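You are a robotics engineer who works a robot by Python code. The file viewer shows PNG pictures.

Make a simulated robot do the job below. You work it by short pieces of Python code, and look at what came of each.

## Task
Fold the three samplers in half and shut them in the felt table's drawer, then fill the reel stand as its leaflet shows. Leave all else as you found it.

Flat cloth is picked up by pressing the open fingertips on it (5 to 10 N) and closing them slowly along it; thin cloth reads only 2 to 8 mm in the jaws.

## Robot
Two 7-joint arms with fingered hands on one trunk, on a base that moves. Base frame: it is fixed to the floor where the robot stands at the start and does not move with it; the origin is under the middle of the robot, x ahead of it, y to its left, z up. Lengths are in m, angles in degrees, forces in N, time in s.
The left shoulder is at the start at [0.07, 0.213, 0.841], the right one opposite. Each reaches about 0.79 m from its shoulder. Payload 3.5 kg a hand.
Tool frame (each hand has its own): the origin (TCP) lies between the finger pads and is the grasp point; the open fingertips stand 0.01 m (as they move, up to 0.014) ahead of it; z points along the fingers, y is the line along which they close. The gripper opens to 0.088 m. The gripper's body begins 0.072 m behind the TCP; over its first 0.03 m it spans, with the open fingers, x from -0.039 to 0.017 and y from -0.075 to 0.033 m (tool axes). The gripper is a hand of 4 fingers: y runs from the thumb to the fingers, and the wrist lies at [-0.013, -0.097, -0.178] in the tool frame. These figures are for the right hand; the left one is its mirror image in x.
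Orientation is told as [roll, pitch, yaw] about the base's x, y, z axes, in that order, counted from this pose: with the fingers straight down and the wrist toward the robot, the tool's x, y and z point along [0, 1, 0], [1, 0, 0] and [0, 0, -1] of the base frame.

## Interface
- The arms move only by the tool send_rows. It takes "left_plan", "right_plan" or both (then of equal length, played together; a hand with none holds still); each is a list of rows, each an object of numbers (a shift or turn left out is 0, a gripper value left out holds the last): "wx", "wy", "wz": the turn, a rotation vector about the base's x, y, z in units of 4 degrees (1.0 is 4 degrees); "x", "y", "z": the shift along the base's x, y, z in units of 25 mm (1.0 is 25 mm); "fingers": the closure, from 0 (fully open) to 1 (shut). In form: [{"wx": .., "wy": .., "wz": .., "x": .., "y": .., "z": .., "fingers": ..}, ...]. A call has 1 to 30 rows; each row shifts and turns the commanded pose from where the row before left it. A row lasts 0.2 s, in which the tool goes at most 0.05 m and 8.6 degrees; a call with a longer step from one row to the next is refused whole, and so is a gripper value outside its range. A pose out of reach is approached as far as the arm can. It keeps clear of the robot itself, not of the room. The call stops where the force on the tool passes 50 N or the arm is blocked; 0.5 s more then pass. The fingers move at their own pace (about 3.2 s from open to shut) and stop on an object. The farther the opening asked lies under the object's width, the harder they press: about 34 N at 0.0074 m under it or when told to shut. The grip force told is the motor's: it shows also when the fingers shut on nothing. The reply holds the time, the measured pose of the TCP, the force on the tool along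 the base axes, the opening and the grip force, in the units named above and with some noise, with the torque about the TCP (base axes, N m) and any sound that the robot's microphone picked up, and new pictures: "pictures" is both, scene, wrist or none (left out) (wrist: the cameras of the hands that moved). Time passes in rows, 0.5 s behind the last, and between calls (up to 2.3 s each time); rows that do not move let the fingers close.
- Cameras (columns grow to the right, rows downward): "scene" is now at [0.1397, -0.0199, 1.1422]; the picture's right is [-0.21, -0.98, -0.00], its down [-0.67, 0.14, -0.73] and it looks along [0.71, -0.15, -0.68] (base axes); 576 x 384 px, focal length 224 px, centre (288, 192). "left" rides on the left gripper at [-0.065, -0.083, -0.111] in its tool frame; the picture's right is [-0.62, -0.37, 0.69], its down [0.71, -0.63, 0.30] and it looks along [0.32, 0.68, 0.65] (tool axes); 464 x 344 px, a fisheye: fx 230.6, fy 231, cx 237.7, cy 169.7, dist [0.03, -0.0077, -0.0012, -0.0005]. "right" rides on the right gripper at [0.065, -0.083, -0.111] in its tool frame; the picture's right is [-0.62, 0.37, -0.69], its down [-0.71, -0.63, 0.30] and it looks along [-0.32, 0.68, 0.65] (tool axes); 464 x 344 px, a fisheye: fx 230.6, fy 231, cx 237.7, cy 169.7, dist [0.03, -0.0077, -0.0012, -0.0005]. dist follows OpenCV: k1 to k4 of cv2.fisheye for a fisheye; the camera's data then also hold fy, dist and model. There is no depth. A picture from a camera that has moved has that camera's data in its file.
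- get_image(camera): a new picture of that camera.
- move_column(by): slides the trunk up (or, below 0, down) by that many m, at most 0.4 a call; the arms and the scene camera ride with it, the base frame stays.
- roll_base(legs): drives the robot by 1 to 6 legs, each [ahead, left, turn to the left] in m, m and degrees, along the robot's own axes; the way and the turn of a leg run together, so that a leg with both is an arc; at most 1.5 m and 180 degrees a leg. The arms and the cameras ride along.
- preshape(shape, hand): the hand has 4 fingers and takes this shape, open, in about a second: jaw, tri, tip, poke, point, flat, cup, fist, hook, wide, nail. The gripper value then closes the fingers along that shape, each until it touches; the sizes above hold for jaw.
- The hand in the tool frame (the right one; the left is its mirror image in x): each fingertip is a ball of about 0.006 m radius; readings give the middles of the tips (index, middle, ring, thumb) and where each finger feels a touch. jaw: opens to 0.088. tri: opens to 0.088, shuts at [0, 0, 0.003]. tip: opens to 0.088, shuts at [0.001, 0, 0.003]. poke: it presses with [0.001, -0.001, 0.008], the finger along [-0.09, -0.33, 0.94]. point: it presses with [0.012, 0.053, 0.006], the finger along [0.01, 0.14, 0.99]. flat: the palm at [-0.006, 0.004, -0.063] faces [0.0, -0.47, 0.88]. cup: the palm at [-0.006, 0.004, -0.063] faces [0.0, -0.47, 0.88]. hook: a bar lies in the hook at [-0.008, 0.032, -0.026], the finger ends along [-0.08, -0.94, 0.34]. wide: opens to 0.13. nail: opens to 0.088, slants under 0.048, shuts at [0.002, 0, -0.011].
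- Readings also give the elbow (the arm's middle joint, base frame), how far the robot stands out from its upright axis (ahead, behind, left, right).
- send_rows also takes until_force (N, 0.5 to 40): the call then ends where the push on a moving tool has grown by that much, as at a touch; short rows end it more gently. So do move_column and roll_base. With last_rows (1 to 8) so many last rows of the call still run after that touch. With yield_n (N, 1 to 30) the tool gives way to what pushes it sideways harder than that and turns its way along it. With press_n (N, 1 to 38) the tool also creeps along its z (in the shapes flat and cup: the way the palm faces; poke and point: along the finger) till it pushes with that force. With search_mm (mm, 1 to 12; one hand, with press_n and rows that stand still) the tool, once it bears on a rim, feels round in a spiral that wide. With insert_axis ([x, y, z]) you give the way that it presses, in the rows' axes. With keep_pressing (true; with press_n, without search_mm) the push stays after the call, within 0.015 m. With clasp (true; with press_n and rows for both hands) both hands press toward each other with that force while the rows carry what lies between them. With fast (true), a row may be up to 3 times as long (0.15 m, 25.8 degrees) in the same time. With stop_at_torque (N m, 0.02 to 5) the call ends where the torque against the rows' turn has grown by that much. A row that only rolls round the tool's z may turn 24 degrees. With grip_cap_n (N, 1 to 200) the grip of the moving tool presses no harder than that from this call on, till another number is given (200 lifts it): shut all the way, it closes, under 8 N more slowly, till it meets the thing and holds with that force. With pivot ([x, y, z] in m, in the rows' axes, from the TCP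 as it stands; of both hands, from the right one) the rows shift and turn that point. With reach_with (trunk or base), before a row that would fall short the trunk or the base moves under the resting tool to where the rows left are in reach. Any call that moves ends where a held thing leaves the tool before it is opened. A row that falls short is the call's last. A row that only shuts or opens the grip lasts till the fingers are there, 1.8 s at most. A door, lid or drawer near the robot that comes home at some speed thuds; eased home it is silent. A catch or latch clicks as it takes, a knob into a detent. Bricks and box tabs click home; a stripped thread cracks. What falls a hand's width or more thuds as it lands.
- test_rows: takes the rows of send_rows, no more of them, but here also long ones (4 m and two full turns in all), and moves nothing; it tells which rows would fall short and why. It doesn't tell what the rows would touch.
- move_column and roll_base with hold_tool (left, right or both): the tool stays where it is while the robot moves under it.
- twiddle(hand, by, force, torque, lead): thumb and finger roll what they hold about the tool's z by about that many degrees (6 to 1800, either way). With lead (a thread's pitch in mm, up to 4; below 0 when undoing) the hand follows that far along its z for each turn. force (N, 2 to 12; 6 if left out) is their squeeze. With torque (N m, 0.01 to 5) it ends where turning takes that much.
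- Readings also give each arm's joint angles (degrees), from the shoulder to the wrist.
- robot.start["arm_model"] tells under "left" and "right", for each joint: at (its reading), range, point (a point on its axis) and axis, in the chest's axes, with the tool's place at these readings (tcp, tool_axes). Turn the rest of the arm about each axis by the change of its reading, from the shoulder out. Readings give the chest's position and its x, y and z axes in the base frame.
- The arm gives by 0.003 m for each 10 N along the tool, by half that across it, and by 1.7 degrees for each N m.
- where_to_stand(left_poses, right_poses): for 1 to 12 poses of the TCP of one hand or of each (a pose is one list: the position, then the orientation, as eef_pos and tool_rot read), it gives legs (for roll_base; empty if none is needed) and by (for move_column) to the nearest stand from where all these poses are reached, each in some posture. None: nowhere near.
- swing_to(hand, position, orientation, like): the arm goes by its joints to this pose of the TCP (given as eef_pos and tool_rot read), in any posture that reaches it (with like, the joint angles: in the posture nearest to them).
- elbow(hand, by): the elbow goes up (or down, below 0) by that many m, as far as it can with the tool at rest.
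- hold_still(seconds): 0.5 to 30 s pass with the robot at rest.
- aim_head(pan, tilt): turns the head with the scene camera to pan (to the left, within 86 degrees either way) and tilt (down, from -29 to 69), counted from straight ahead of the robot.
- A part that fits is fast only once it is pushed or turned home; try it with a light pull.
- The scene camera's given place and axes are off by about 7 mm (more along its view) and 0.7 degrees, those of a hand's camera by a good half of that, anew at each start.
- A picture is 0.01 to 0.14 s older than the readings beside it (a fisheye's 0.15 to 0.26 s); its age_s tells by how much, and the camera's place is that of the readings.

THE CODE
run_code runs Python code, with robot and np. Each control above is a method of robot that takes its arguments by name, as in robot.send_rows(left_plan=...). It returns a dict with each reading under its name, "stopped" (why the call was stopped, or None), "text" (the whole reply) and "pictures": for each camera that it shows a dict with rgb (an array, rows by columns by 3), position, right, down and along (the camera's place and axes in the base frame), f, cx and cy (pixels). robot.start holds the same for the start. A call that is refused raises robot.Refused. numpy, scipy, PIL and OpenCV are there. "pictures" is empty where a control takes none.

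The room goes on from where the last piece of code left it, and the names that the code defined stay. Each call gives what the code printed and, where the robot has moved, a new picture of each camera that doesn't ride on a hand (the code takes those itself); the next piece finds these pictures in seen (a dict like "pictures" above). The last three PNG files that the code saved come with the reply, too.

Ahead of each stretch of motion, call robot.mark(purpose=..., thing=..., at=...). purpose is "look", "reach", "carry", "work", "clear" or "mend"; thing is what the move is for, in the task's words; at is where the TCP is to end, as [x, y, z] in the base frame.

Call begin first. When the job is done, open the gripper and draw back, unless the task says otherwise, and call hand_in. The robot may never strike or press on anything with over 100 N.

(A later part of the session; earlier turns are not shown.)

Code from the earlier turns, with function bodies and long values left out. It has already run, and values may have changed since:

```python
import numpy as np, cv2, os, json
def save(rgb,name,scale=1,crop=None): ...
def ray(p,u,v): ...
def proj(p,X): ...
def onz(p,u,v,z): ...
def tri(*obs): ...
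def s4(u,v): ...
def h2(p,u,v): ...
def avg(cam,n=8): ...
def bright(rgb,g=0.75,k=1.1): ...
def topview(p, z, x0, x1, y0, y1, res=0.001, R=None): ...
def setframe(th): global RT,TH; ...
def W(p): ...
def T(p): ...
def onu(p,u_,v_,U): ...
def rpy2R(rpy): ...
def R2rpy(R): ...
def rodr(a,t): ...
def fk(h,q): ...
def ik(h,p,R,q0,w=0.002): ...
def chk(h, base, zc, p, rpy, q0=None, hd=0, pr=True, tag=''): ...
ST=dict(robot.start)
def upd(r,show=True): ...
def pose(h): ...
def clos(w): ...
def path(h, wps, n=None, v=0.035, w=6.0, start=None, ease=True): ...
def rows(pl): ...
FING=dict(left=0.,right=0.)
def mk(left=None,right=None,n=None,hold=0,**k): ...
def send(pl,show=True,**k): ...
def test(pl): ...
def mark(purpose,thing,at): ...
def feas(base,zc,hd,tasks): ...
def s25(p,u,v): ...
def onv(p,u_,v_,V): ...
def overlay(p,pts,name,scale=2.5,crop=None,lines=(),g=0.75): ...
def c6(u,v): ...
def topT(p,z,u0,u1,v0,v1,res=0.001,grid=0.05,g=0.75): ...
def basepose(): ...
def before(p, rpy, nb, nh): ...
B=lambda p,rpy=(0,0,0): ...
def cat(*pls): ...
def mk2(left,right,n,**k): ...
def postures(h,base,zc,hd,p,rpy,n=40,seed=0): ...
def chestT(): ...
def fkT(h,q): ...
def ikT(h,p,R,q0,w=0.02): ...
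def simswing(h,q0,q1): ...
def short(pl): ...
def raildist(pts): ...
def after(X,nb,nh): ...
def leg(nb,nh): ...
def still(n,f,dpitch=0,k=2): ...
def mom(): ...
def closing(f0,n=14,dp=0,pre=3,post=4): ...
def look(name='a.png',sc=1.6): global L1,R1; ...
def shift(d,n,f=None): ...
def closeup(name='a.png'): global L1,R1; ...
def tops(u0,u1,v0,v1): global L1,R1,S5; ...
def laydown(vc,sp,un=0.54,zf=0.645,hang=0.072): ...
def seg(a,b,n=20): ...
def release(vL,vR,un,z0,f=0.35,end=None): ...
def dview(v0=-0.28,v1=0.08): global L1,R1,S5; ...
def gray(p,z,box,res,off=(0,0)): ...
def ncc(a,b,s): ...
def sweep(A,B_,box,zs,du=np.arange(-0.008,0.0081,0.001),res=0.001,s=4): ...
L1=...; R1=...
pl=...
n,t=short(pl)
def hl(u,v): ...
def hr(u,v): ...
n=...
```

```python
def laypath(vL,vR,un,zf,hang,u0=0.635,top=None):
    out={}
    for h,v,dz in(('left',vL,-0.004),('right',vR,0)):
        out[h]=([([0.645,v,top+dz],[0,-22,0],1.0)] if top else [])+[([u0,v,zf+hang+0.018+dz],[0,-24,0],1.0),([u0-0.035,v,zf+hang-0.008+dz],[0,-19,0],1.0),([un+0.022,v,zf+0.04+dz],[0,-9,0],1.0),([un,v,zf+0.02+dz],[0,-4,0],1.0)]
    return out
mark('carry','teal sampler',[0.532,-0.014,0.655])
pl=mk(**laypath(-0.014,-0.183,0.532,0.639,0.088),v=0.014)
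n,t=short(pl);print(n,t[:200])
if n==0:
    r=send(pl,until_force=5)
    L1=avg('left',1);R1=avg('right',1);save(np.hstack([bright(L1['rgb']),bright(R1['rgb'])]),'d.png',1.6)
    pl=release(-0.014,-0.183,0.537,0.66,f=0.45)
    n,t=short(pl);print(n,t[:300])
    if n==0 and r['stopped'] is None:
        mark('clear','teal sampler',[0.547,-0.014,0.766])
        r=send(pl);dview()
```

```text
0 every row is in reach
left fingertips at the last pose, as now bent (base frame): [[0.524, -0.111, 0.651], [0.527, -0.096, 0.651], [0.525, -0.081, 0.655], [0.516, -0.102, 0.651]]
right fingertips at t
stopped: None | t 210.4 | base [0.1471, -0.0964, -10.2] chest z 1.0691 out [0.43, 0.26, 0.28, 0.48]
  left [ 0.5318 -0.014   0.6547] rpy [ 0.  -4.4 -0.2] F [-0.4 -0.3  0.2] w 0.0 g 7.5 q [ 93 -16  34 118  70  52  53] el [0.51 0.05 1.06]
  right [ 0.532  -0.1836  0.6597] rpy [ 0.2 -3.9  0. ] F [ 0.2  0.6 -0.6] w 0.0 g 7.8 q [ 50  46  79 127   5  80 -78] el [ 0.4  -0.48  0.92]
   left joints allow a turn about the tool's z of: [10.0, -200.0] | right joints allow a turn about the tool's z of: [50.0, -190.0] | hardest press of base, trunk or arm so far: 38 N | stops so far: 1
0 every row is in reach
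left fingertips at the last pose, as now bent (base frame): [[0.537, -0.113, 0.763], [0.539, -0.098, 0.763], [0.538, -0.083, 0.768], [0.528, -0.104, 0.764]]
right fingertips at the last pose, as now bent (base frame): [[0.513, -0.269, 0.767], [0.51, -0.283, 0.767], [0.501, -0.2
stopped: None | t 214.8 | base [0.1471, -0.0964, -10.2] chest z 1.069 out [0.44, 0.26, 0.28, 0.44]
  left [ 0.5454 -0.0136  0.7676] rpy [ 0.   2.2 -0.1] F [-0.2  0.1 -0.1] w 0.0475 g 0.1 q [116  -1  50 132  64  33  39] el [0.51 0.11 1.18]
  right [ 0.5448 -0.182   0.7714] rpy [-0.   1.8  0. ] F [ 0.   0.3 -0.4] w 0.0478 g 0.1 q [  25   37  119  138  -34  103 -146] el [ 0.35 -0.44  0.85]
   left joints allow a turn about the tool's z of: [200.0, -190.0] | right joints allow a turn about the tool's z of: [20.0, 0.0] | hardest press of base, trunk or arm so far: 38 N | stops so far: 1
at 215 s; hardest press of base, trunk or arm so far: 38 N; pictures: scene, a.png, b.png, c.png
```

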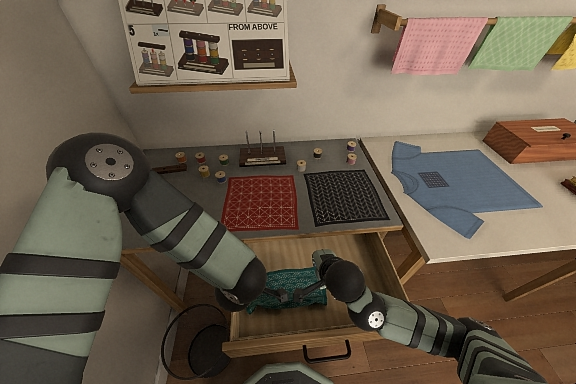

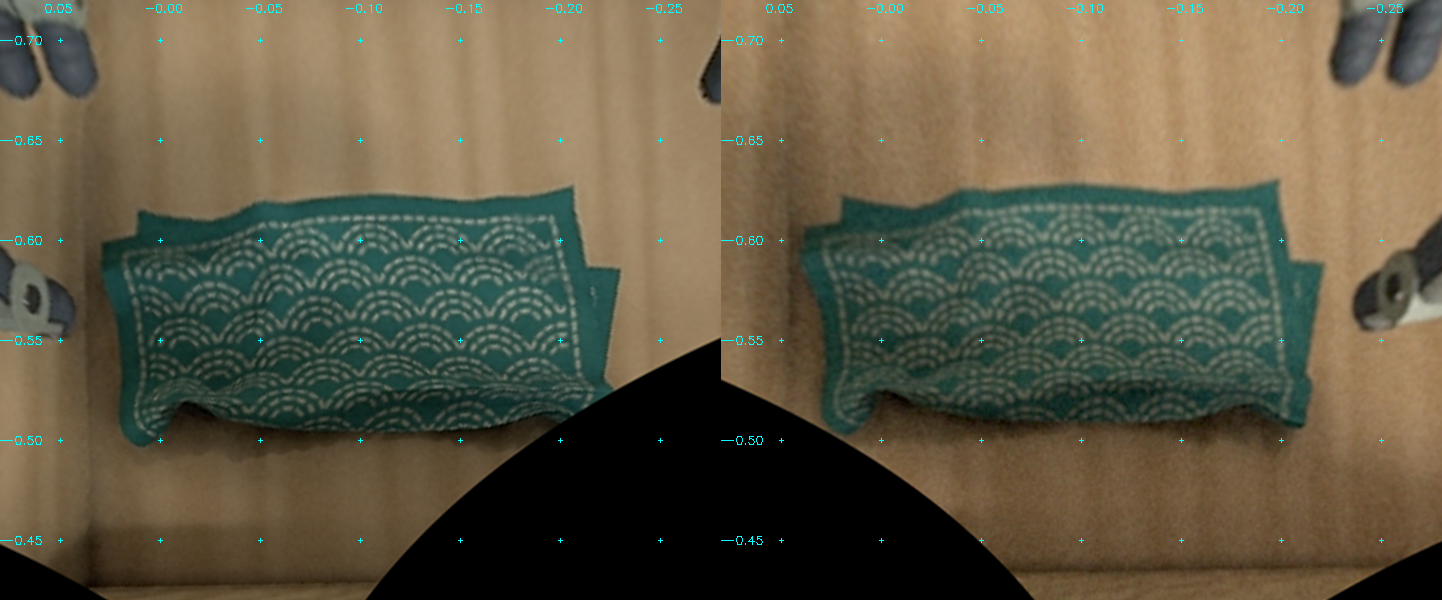

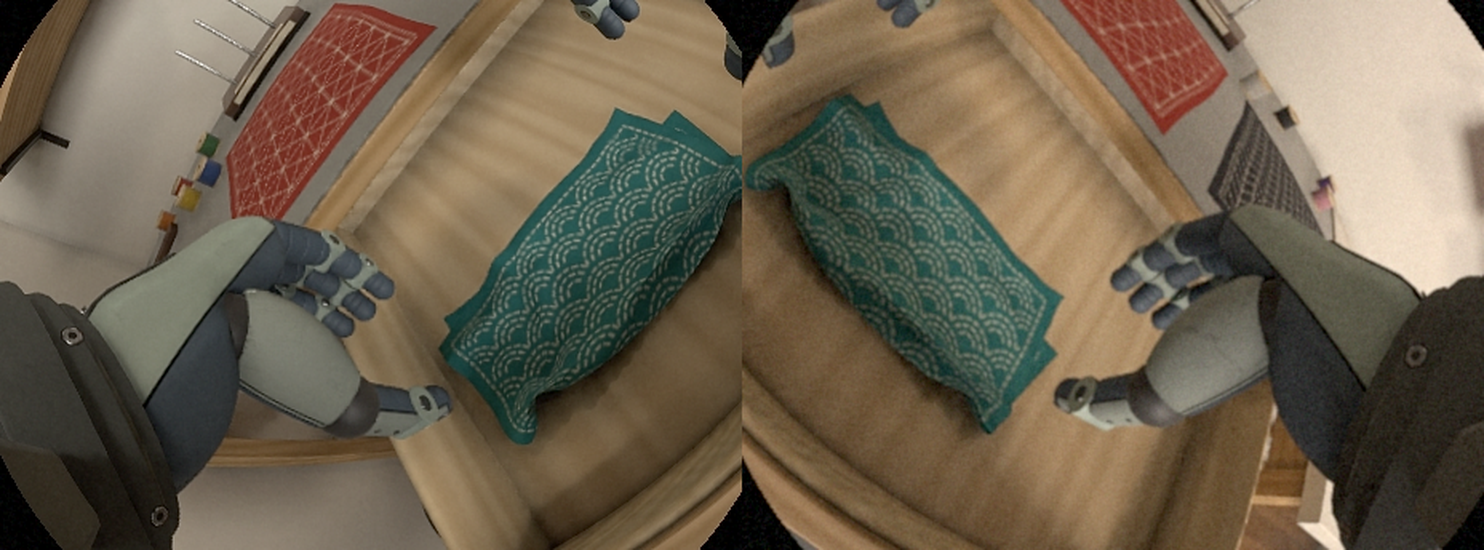

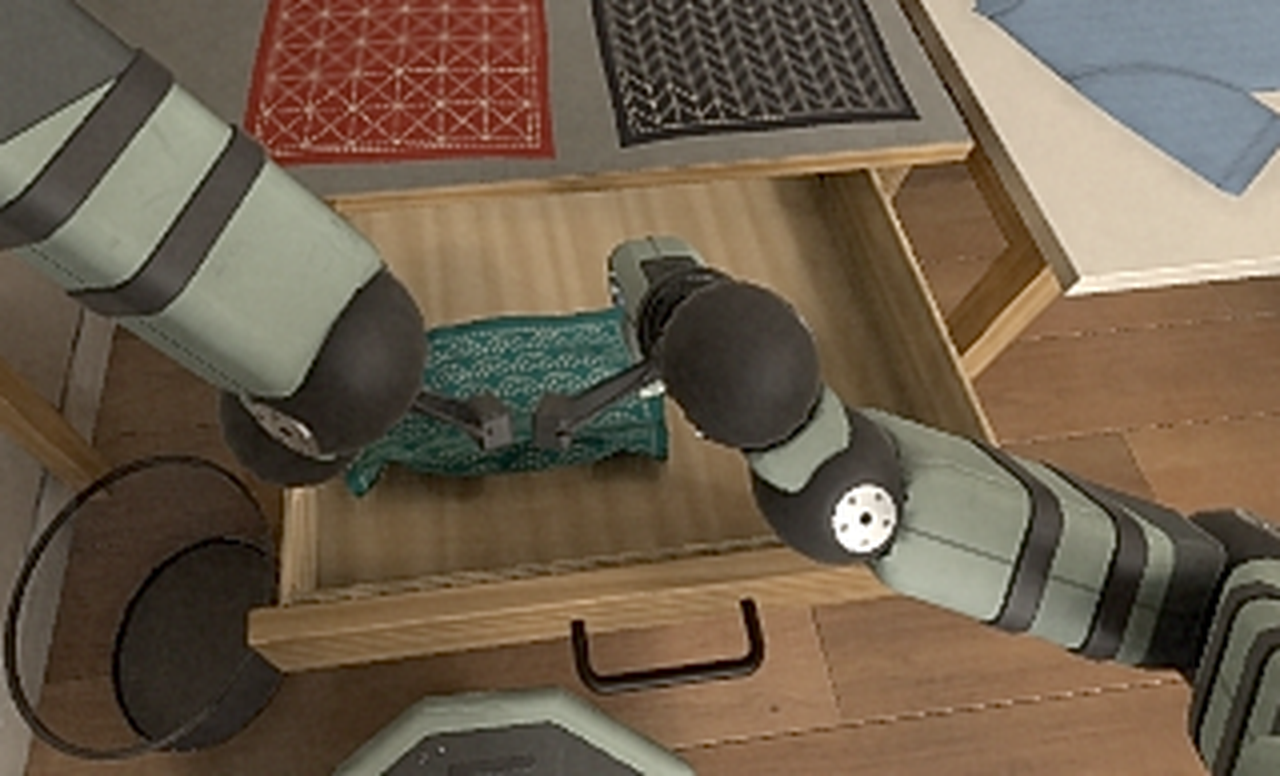

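```python
FING.update(left=0.45,right=0.75)
mark('mend','teal sampler',[0.63,-0.209,0.655])
pl=mk(right=[([0.585,-0.21,0.71],[0,-10,0],None),([0.594,-0.2145,0.659],[0,-15,0],None)],v=0.02)
n,t=short(pl);print(n,t[:200])
if n==0:
    r=send(pl,show=False)
    r=send(dict(right_plan=still(6,0.75)),press_n=3);mom()
    R1=avg('right',1);im1=topT(R1,0.641,0.48,0.68,-0.28,-0.08,0.0004)
    L1=avg('left',1);save(np.hstack([im1,topT(L1,0.636,0.48,0.68,-0.28,-0.08,0.0004)]),'a.png')
```

```text
0 every row is in reach
right fingertips at the last pose, as now bent (base frame): [[0.579, -0.314, 0.663], [0.577, -0.328, 0.663], [0.574, -0.341, 0.666], [0.52, -0.309, 0.648]]
stopped: None | t 218.4 | base [0.1471, -0.0964, -10.2] chest z 1.0699 out [0.47, 0.26, 0.28, 0.46]
  left [ 0.5451 -0.0138  0.7677] rpy [-0.   2.1 -0.1] F [-0.3 -0.1  0.1] w 0.0475 g 0.0 q [116  -1  50 132  64  33  39] el [0.51 0.11 1.18]
  right [ 0.5952 -0.2146  0.6556] rpy [ -0.3 -14.9  -0.2] F [-1.2 -0.1  4.4] w 0.0212 g 0.2 q [  34   44   86  116  -52   63 -136] el [ 0.36 -0.47  0.88]
   left_mean force: [-0.23, -0.01, 0.04] | right_mean force: [-0.23, 0.22, 1.39] | right_touch: [-, -, -, [0.003, -0.0194, 0.0102]] | right joints allow a turn about the tool's z of: [0.0, -190.0] | hardest press of base, trunk or arm so far: 38 N | stops so far: 1
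left M [-0.0047 -0.0313  0.    ] contact u 0.068 v -0.009
right M [-0.0133  0.018  -0.01  ] contact u -0.002 v -0.003
at 218 s; hardest press of base, trunk or arm so far: 38 N; pictures: scene, a.png
```

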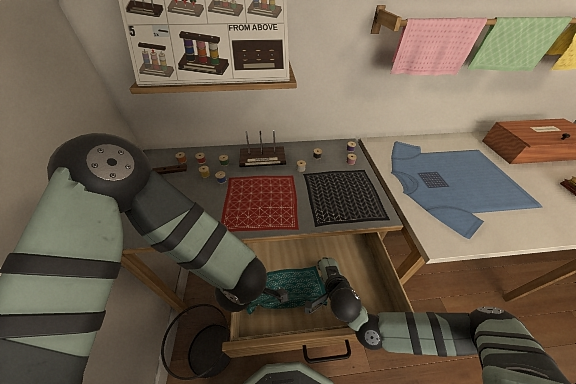

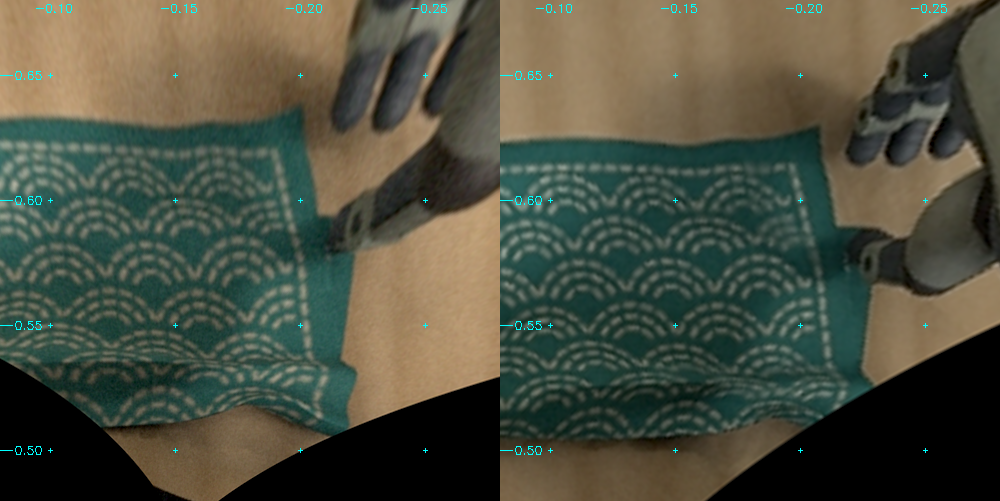

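```python
r=send(dict(right_plan=shift([0.036,0.004,0],8,0.75)),press_n=3)
R1=avg('right',1);im1=topT(R1,0.641,0.48,0.68,-0.28,-0.08,0.0004)
L1=avg('left',1);save(np.hstack([im1,topT(L1,0.636,0.48,0.68,-0.28,-0.08,0.0004)]),'a.png')
save(topT(L1,0.636,0.42,0.72,-0.28,0.08,0.0005),'b.png')
```

```text
stopped: None | t 220.3 | base [0.1471, -0.0964, -10.2] chest z 1.0699 out [0.51, 0.26, 0.28, 0.46]
  left [ 0.5455 -0.0139  0.7675] rpy [ 0.   2.2 -0.1] F [-0.2 -0.   0.1] w 0.0475 g 0.1 q [116  -1  50 132  64  33  39] el [0.51 0.11 1.18]
  right [ 0.6303 -0.2111  0.6562] rpy [ -0.4 -14.8   0. ] F [-0.3 -0.2  0.1] w 0.0218 g 0.0 q [  34   44   94  112  -33   63 -124] el [ 0.36 -0.47  0.88]
   right joints allow a turn about the tool's z of: [80.0, -200.0] | hardest press of base, trunk or arm so far: 38 N | stops so far: 1
at 220 s; hardest press of base, trunk or arm so far: 38 N; pictures: scene, a.png, b.png
```

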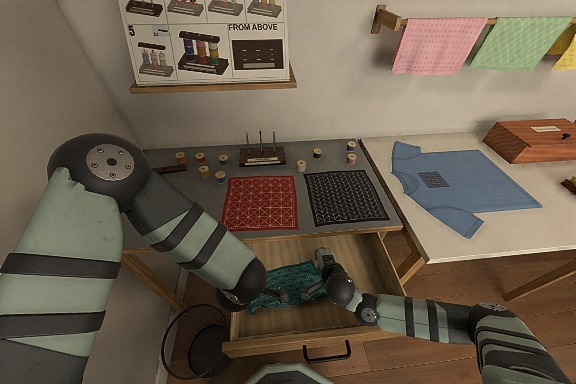

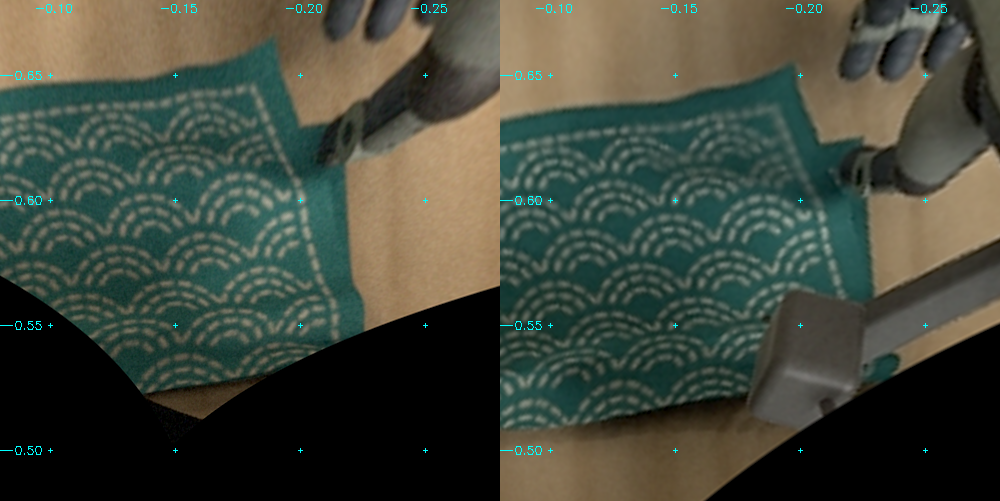

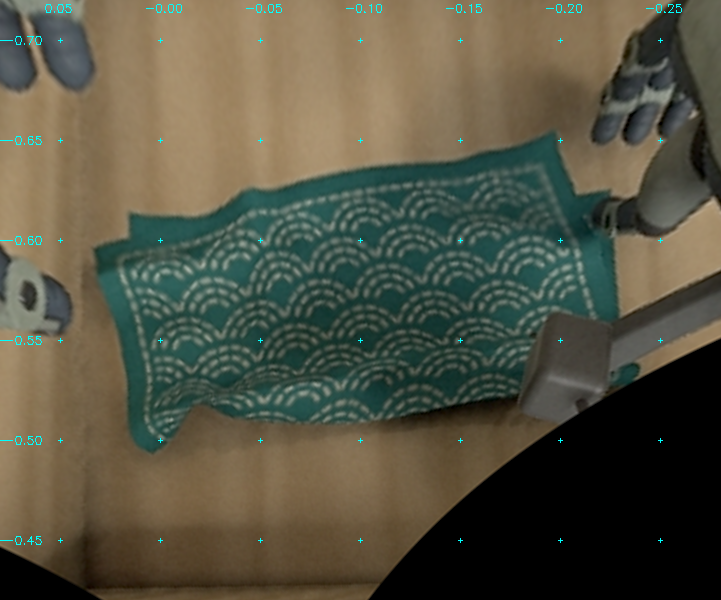

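```python
FING.update(left=0.45,right=0.75)
p,_=pose('right')
mark('mend','teal sampler',[0.55,-0.19,0.656])
pl=mk(right=[(p+[-0.004,0,0.022],None,None),([0.60,-0.192,0.678],[0,-12,0],None),([0.593,-0.19,0.66],[0,-10,0],None)],v=0.014)
r=send(pl,show=False)
r=send(dict(right_plan=still(6,0.75)+shift([-0.045,0,0],7,0.75)),press_n=3)
p,_=pose('right');FING.update(left=0.75,right=0.65)
pl=mk(right=[(p+[0.002,0,0.025],[0,-6,5],None),([0.585,-0.20,0.70],[0,0,35],None)],left=[([0.59,-0.002,0.74],[0,-8,0],None),([0.61,0.004,0.70],[0,-14,0],None)],v=0.016,w=6)
n,t=short(pl);print(n,t[:300])
if n==0: r=send(pl)
dview()
```

```text
stopped: None | t 225.3 | base [0.1471, -0.0964, -10.2] chest z 1.07 out [0.44, 0.26, 0.28, 0.44]
  left [ 0.5452 -0.0135  0.7676] rpy [-0.   2.1 -0.1] F [-0.3 -0.1  0. ] w 0.0475 g 0.1 q [116  -1  50 132  64  33  39] el [0.51 0.11 1.18]
  right [ 0.5519 -0.1895  0.6538] rpy [  0.5 -10.4  -0.2] F [ 2.2 -0.4  7.3] w 0.0215 g 0.0 q [  44   38   66  119  -76   71 -145] el [ 0.39 -0.44  0.88]
   right joints allow a turn about the tool's z of: [0.0, 0.0] | hardest press of base, trunk or arm so far: 38 N | stops so far: 1
0 every row is in reach
left fingertips at the last pose, as now bent (base frame): [[0.63, -0.11, 0.704], [0.633, -0.095, 0.704], [0.635, -0.082, 0.706], [0.573, -0.095, 0.691]]
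right fingertips at the last pose, as now bent (base frame): [[0.554, -0.286, 0.693], [0.56, -0.299, 0.693], [0.566, -0.311
stopped: None | t 227.7 | base [0.1471, -0.0964, -10.2] chest z 1.0697 out [0.49, 0.26, 0.27, 0.5]
  left [0.6095 0.0042 0.6999] rpy [ -0.2 -13.9   0. ] F [-0.3 -0.1  0.4] w 0.0228 g 0.1 q [100  -7  35 116  66  57  42] el [0.52 0.09 1.1 ]
  right [ 0.583  -0.201   0.6959] rpy [-0.3  0.4 35. ] F [ 0.1 -0.1 -0.4] w 0.032 g 0.1 q [ 33  49 130 119  54  42 -94] el [ 0.36 -0.49  0.9 ]
   left joints allow a turn about the tool's z of: [10.0, -210.0] | right joints allow a turn about the tool's z of: [30.0, -90.0] | hardest press of base, trunk or arm so far: 38 N | stops so far: 1
at 228 s; hardest press of base, trunk or arm so far: 38 N; pictures: scene, a.png, b.png, c.png
```

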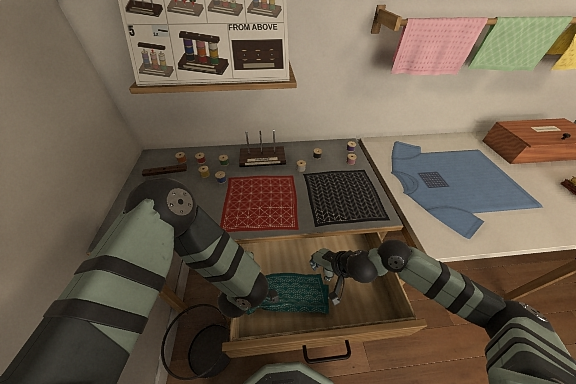

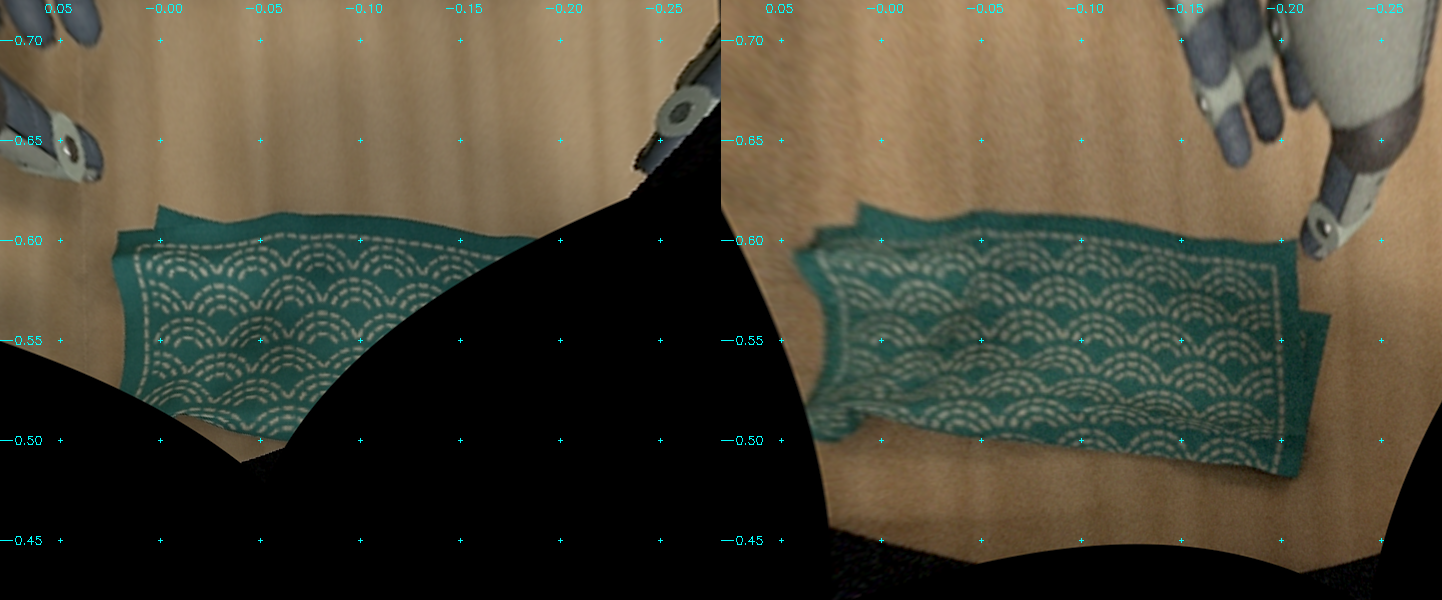

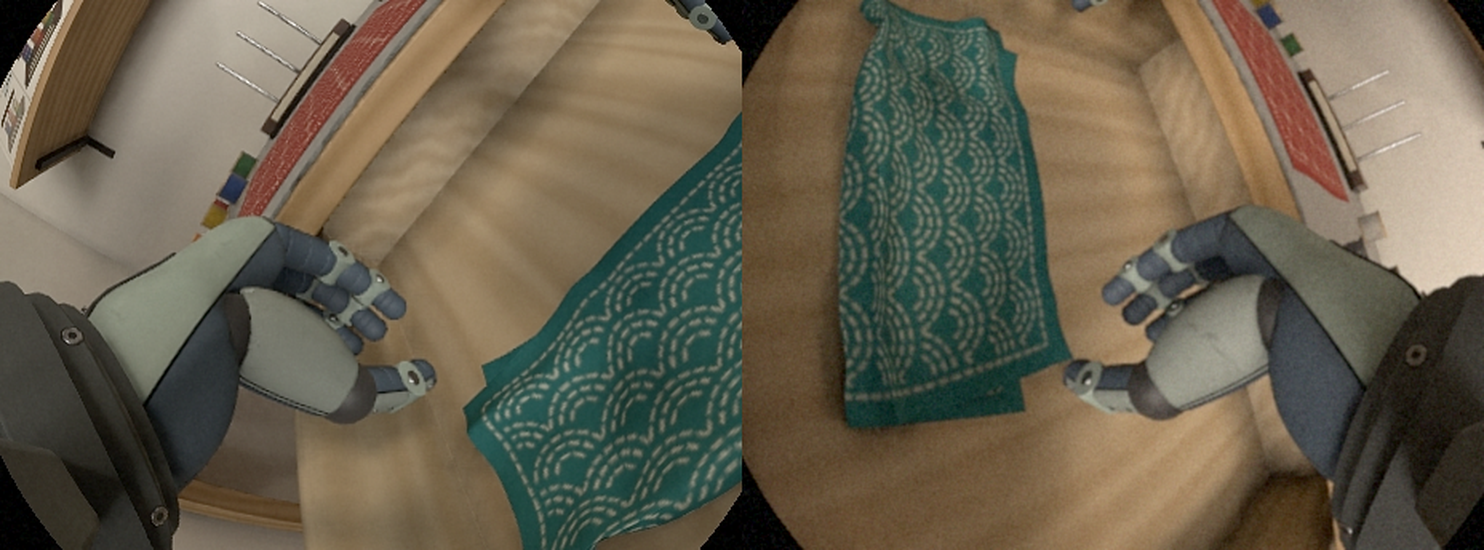

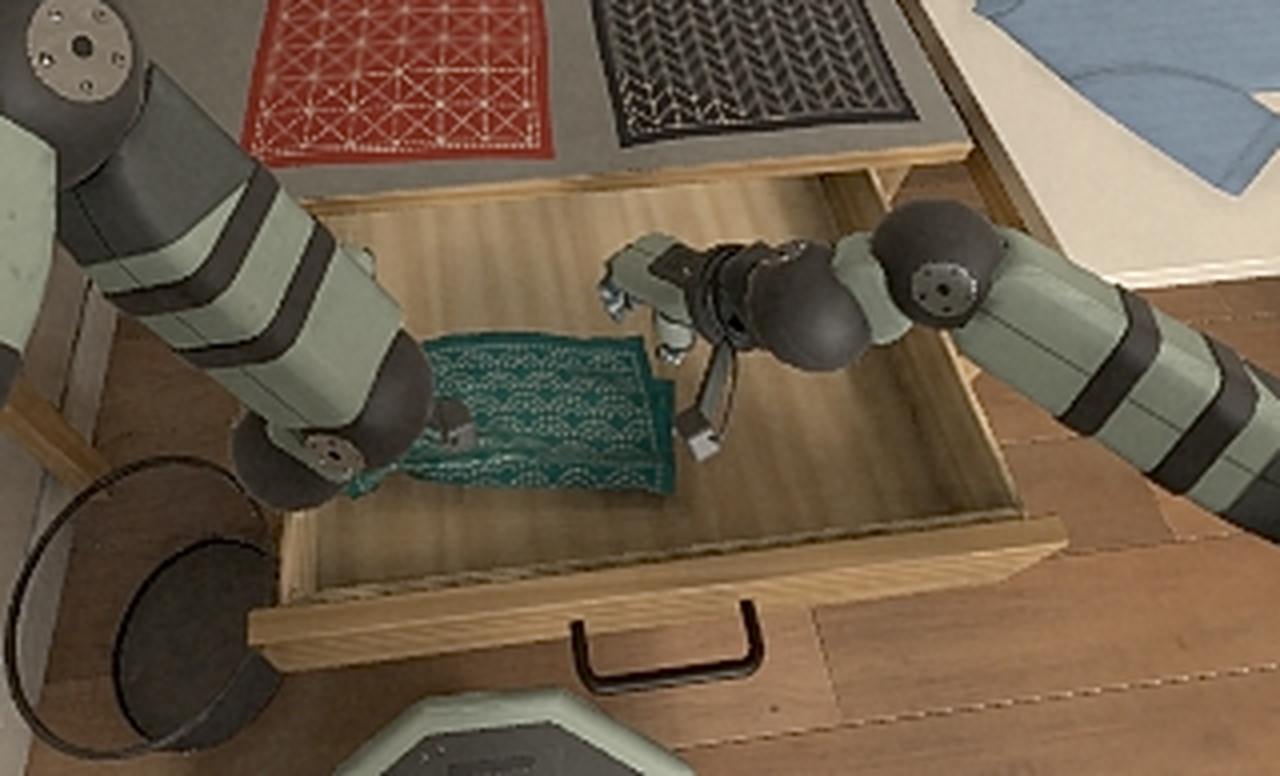

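```python
mark('mend','teal sampler',[0.573,-0.2095,0.652])
pl=mk(right=[([0.575,-0.208,0.672],[0,0,23],None),([0.573,-0.2095,0.655],[0,-0.6,20],None)],v=0.012)
r=send(pl,show=False)
r=send(dict(right_plan=still(6,0.65)),press_n=4.5);mom();print(ST['right_fingertips'])
R1=avg('right',1);im1=topT(R1,0.641,0.46,0.66,-0.28,-0.08,0.0004)
save(im1,'a.png',1.5)
```

```text
stopped: None | t 231.7 | base [0.1471, -0.0964, -10.2] chest z 1.0694 out [0.49, 0.26, 0.27, 0.5]
  left [0.6094 0.0041 0.6998] rpy [ -0.2 -13.8   0.1] F [-0.4  0.   0.3] w 0.0228 g 0.1 q [100  -7  35 116  65  57  42] el [0.52 0.09 1.1 ]
  right [ 0.5738 -0.2086  0.651 ] rpy [ 0.3 -0.8 20. ] F [-0.6 -0.2  5.8] w 0.0292 g 0.0 q [ 30  51 117 118  29  52 -96] el [ 0.34 -0.5   0.9 ]
   left_mean force: [-0.42, 0.16, 0.34] | right_mean force: [0.02, -0.26, 3.27] | right joints allow a turn about the tool's z of: [80.0, -100.0] | hardest press of base, trunk or arm so far: 38 N | stops so far: 1
left M [ 0.0034 -0.0197  0.    ] contact u 0.047 v 0.007
right M [ 0.0561 -0.0309  0.    ] contact u 0.006 v 0.010
[[0.005, 0.0206, 0.0045], [-0.0095, 0.021, 0.0032], [-0.0231, 0.0216, -0.0006], [0.0006, -0.0213, 0.0027]]
at 232 s; hardest press of base, trunk or arm so far: 38 N; pictures: scene, a.png
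```

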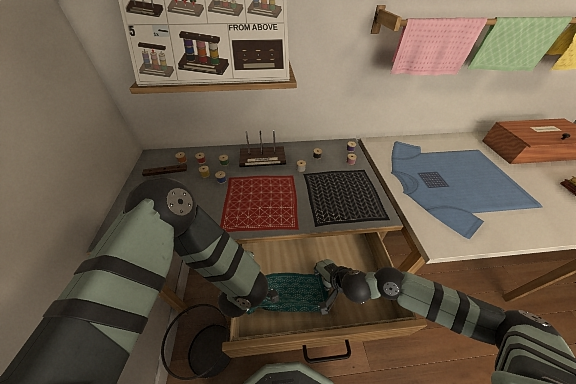

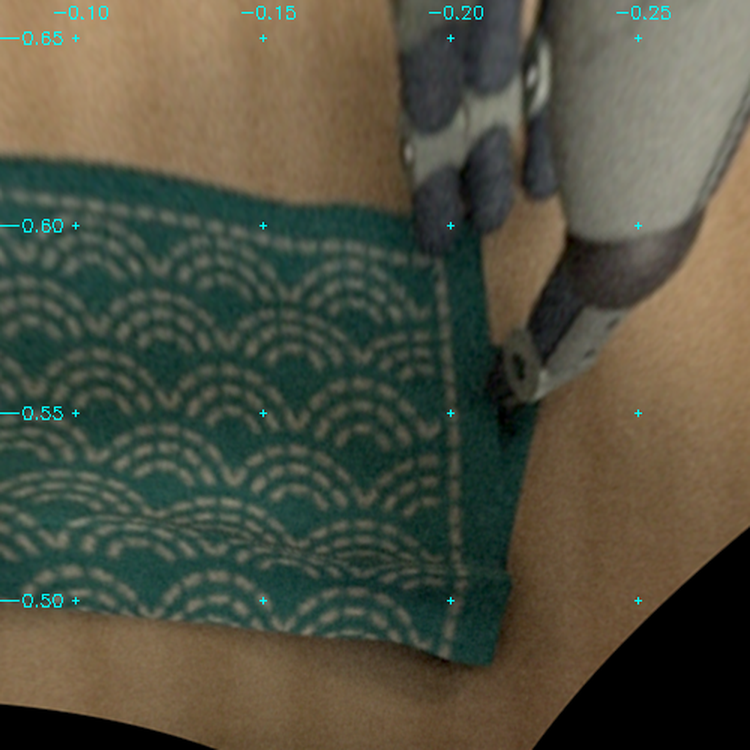

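```python
r=send(dict(right_plan=still(9,0.93)),press_n=4.5,grip_cap_n=7.5);mom();print(ST['right_fingertips'])
R1=avg('right',1);im1=topT(R1,0.641,0.46,0.66,-0.28,-0.08,0.0004)
r=send(dict(right_plan=shift([0,0,0.012],3,0.93)+shift([0.0,0,0.03],4,0.6)))
R1=avg('right',1);im2=topT(R1,0.641,0.46,0.66,-0.28,-0.08,0.0004)
save(np.hstack([im1,im2]),'a.png',1.4)
save(topT(R1,0.641,0.42,0.72,-0.28,0.08,0.0005),'b.png')
```

```text
stopped: None | t 234.7 | base [0.1471, -0.0964, -10.2] chest z 1.0693 out [0.49, 0.26, 0.27, 0.5]
  left [0.6096 0.004  0.6998] rpy [ -0.2 -13.8   0.1] F [-0.4  0.   0.3] w 0.0228 g 0.0 q [100  -7  35 116  65  57  42] el [0.52 0.09 1.1 ]
  right [ 0.5743 -0.2088  0.6495] rpy [ 0.3 -0.7 20. ] F [0.2 0.3 4.1] w 0.0086 g 7.2 q [ 30  51 116 118  29  52 -96] el [ 0.34 -0.5   0.9 ]
   left_mean force: [-0.4, 0.14, 0.4] | right_mean force: [0.62, 0.05, 4.3] | right joints allow a turn about the tool's z of: [80.0, -100.0] | hardest press of base, trunk or arm so far: 38 N | stops so far: 1
left M [-0.0064 -0.0214  0.    ] contact u 0.050 v -0.013
right M [ 0.0231 -0.0163  0.01  ] contact u 0.003 v 0.006
[[0.0046, 0.0074, 0.002], [-0.0092, 0.0087, 0.0023], [-0.0234, 0.0052, -0.0002], [0.001, -0.0047, 0.0013]]
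stopped: None | t 236.5 | base [0.1471, -0.0964, -10.2] chest z 1.0695 out [0.49, 0.26, 0.27, 0.5]
  left [0.6098 0.004  0.6997] rpy [ -0.2 -13.8   0. ] F [-0.4  0.   0.4] w 0.0228 g 0.0 q [100  -7  35 116  65  57  42] el [0.52 0.09 1.1 ]
  right [ 0.5742 -0.2092  0.6896] rpy [ 0.2 -0.5 20.1] F [-0.2  0.5 -0.5] w 0.0353 g 0.1 q [ 35  52 120 124  47  53 -80] el [ 0.36 -0.5   0.91]
   right joints allow a turn about the tool's z of: [10.0, -100.0] | hardest press of base, trunk or arm so far: 38 N | stops so far: 1
at 237 s; hardest press of base, trunk or arm so far: 38 N; pictures: scene, a.png, b.png
```

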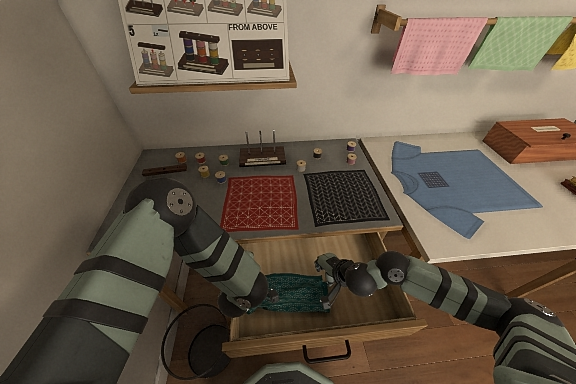

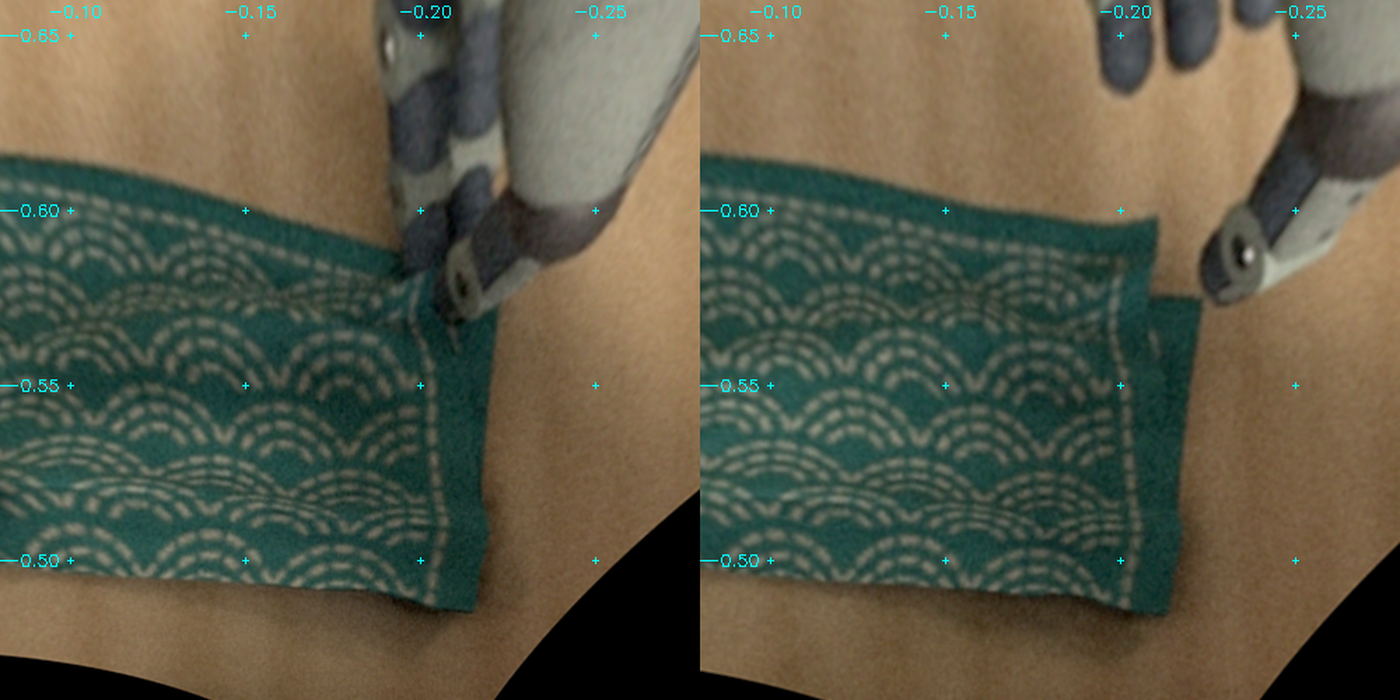

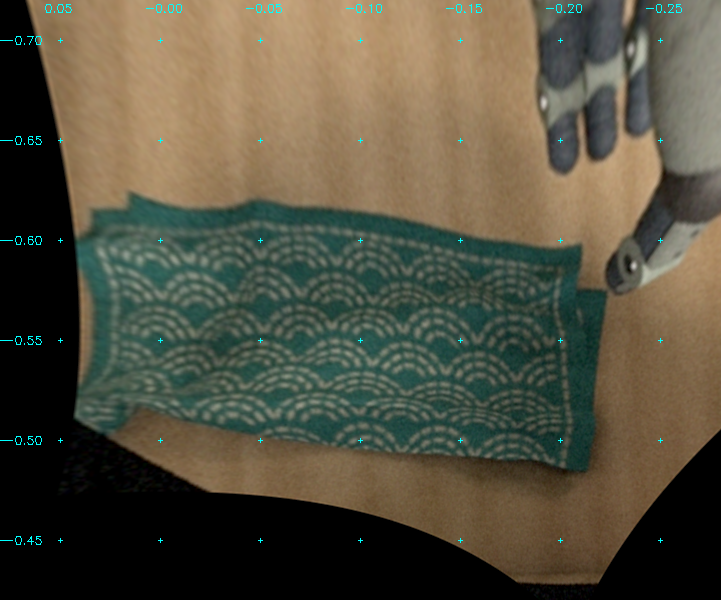

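```python
FING.update(left=0.15,right=0.15)
pl=mk(left=[([0.60,0.006,0.77],[0,-12,0],None),([0.68,0.03,0.835],[0,-6,0],None),([0.80,0.058,0.83],[0,-0.5,-2],None)],right=[([0.58,-0.2,0.77],[0,-2,15],None),([0.68,-0.16,0.84],[0,-2,5],None),([0.795,-0.116,0.835],[0,-0.5,-2],None)],v=0.03)
for k in pl:
    for i,x in enumerate(pl[k]):
        if i<5: x.pop('fingers')
n,t=short(pl);print(n,t[:300])
if n==0:
    mark('reach','red sampler',[0.828,0.058,0.772])
    r=send(pl)
    tops(0.66,0.98,-0.19,0.13)
```

```text
0 every row is in reach
left fingertips at the last pose, as now bent (base frame): [[0.814, -0.088, 0.828], [0.817, -0.074, 0.828], [0.821, -0.061, 0.831], [0.781, -0.076, 0.828]]
right fingertips at the last pose, as now bent (base frame): [[0.787, -0.25, 0.832], [0.784, -0.264, 0.832], [0.782, -0.2
stopped: None | t 240.5 | base [0.1471, -0.0964, -10.2] chest z 1.0692 out [0.7, 0.26, 0.35, 0.31]
  left [0.8004 0.0582 0.83  ] rpy [ 0.1 -0.7 -2. ] F [-0.3 -0.1  0. ] w 0.0748 g 0.0 q [116  15  41  82  36   5 -22] el [0.51 0.2  1.18]
  right [ 0.7952 -0.1158  0.8342] rpy [-0.4 -0.9 -2.1] F [ 0.3 -0.  -0.4] w 0.0742 g 0.0 q [ 98  10  76  70  63  22 -30] el [ 0.53 -0.31  1.11]
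   left joints allow a turn about the tool's z of: [90.0, -50.0] | right joints allow a turn about the tool's z of: [40.0, -90.0] | hardest press of base, trunk or arm so far: 38 N | stops so far: 1
at 241 s; hardest press of base, trunk or arm so far: 38 N; pictures: scene, a.png, b.png, c.png
```

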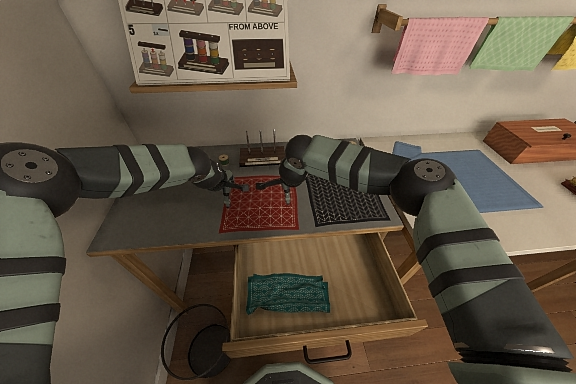

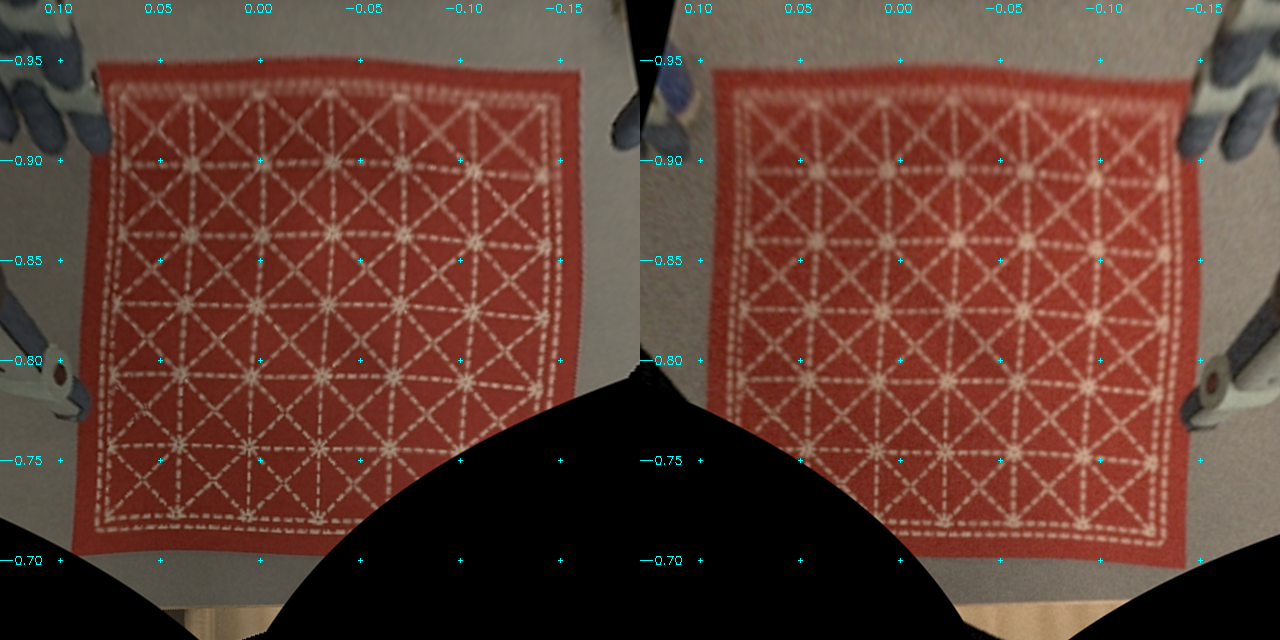

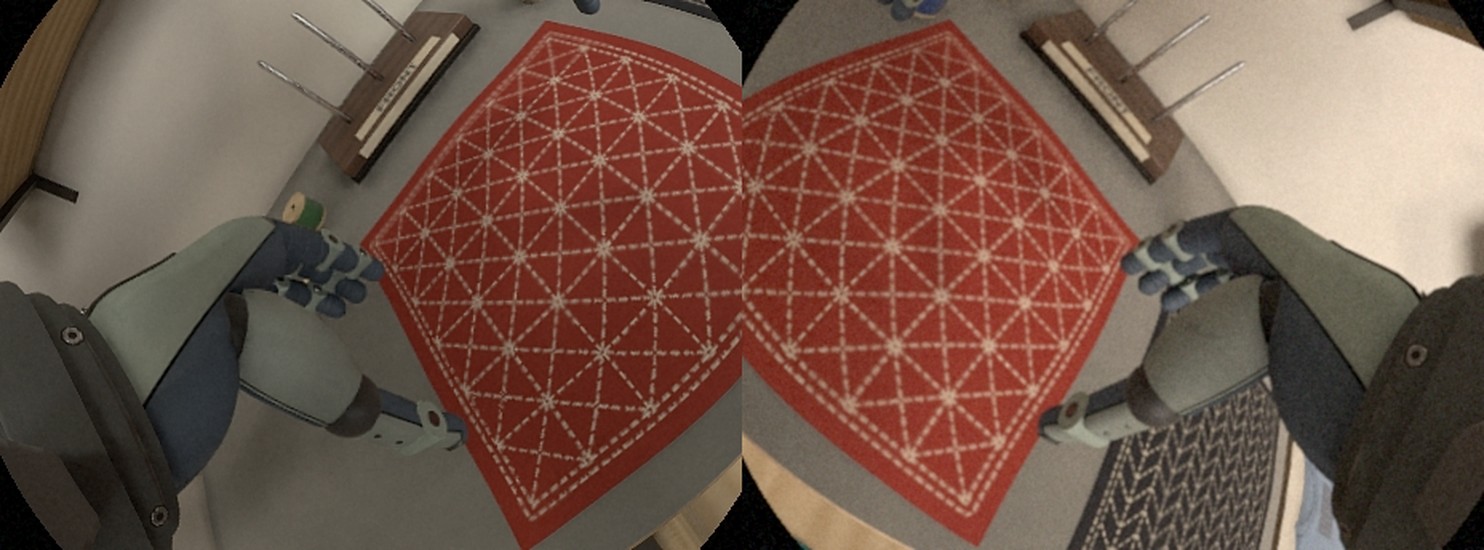

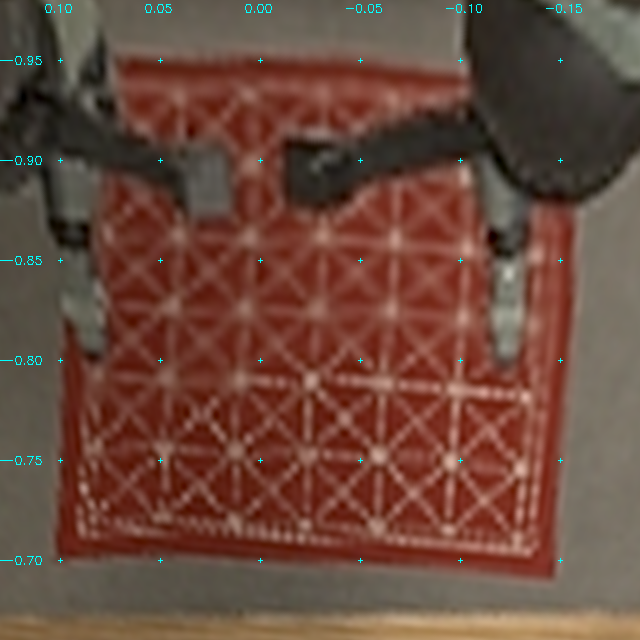

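```python
pl=mk(left=[([0.828,0.053,0.80],[0,-0.5,-2],None),([0.833,0.052,0.777],[0,-0.6,-2],None)],right=[([0.821,-0.116,0.805],[0,-0.5,-2],None),([0.825,-0.116,0.781],[0,-0.6,-2],None)],v=0.014)
r=send(pl,show=False)
r=send(dict(left_plan=still(7,0.15),right_plan=still(7,0.15)),press_n=6.5);mom();print(ST['left_fingertips'],ST['right_fingertips'])
tops(0.66,0.98,-0.19,0.13)
```

```text
stopped: None | t 244.3 | base [0.1471, -0.0964, -10.2] chest z 1.0705 out [0.73, 0.26, 0.32, 0.29]
  left [0.8333 0.0523 0.7706] rpy [ 0.2 -0.8 -1.8] F [0.6 1.  7.5] w 0.0745 g 0.0 q [104   9  39  66  31   3 -25] el [0.52 0.17 1.12]
  right [ 0.8259 -0.1164  0.7735] rpy [ 0.1 -0.9 -2.3] F [-1.  -1.1  8.7] w 0.0766 g 0.0 q [ 90   5  73  54  52  20 -40] el [ 0.53 -0.28  1.06]
   left_mean force: [0.19, 0.53, 4.14] | right_mean force: [-0.73, -0.37, 3.92] | left joints allow a turn about the tool's z of: [60.0, -40.0] | right joints allow a turn about the tool's z of: [20.0, -70.0] | hardest press of base, trunk or arm so far: 38 N | stops so far: 1
left M [0.0386 0.1285 0.01  ] contact u -0.018 v 0.005
right M [-0.075  -0.0942 -0.06  ] contact u 0.012 v -0.009
[[-0.005, 0.0444, 0.0039], [0.009, 0.0427, 0.003], [0.0235, 0.0439, -0.0005], [-0.0002, -0.0436, 0.002]] [[0.005, 0.0435, 0.0025], [-0.0096, 0.0423, 0.0031], [-0.0232, 0.0441, 0.0001], [0.0003, -0.0435, 0.003]]
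at 244 s; hardest press of base, trunk or arm so far: 38 N; pictures: scene, a.png, b.png, c.png
```

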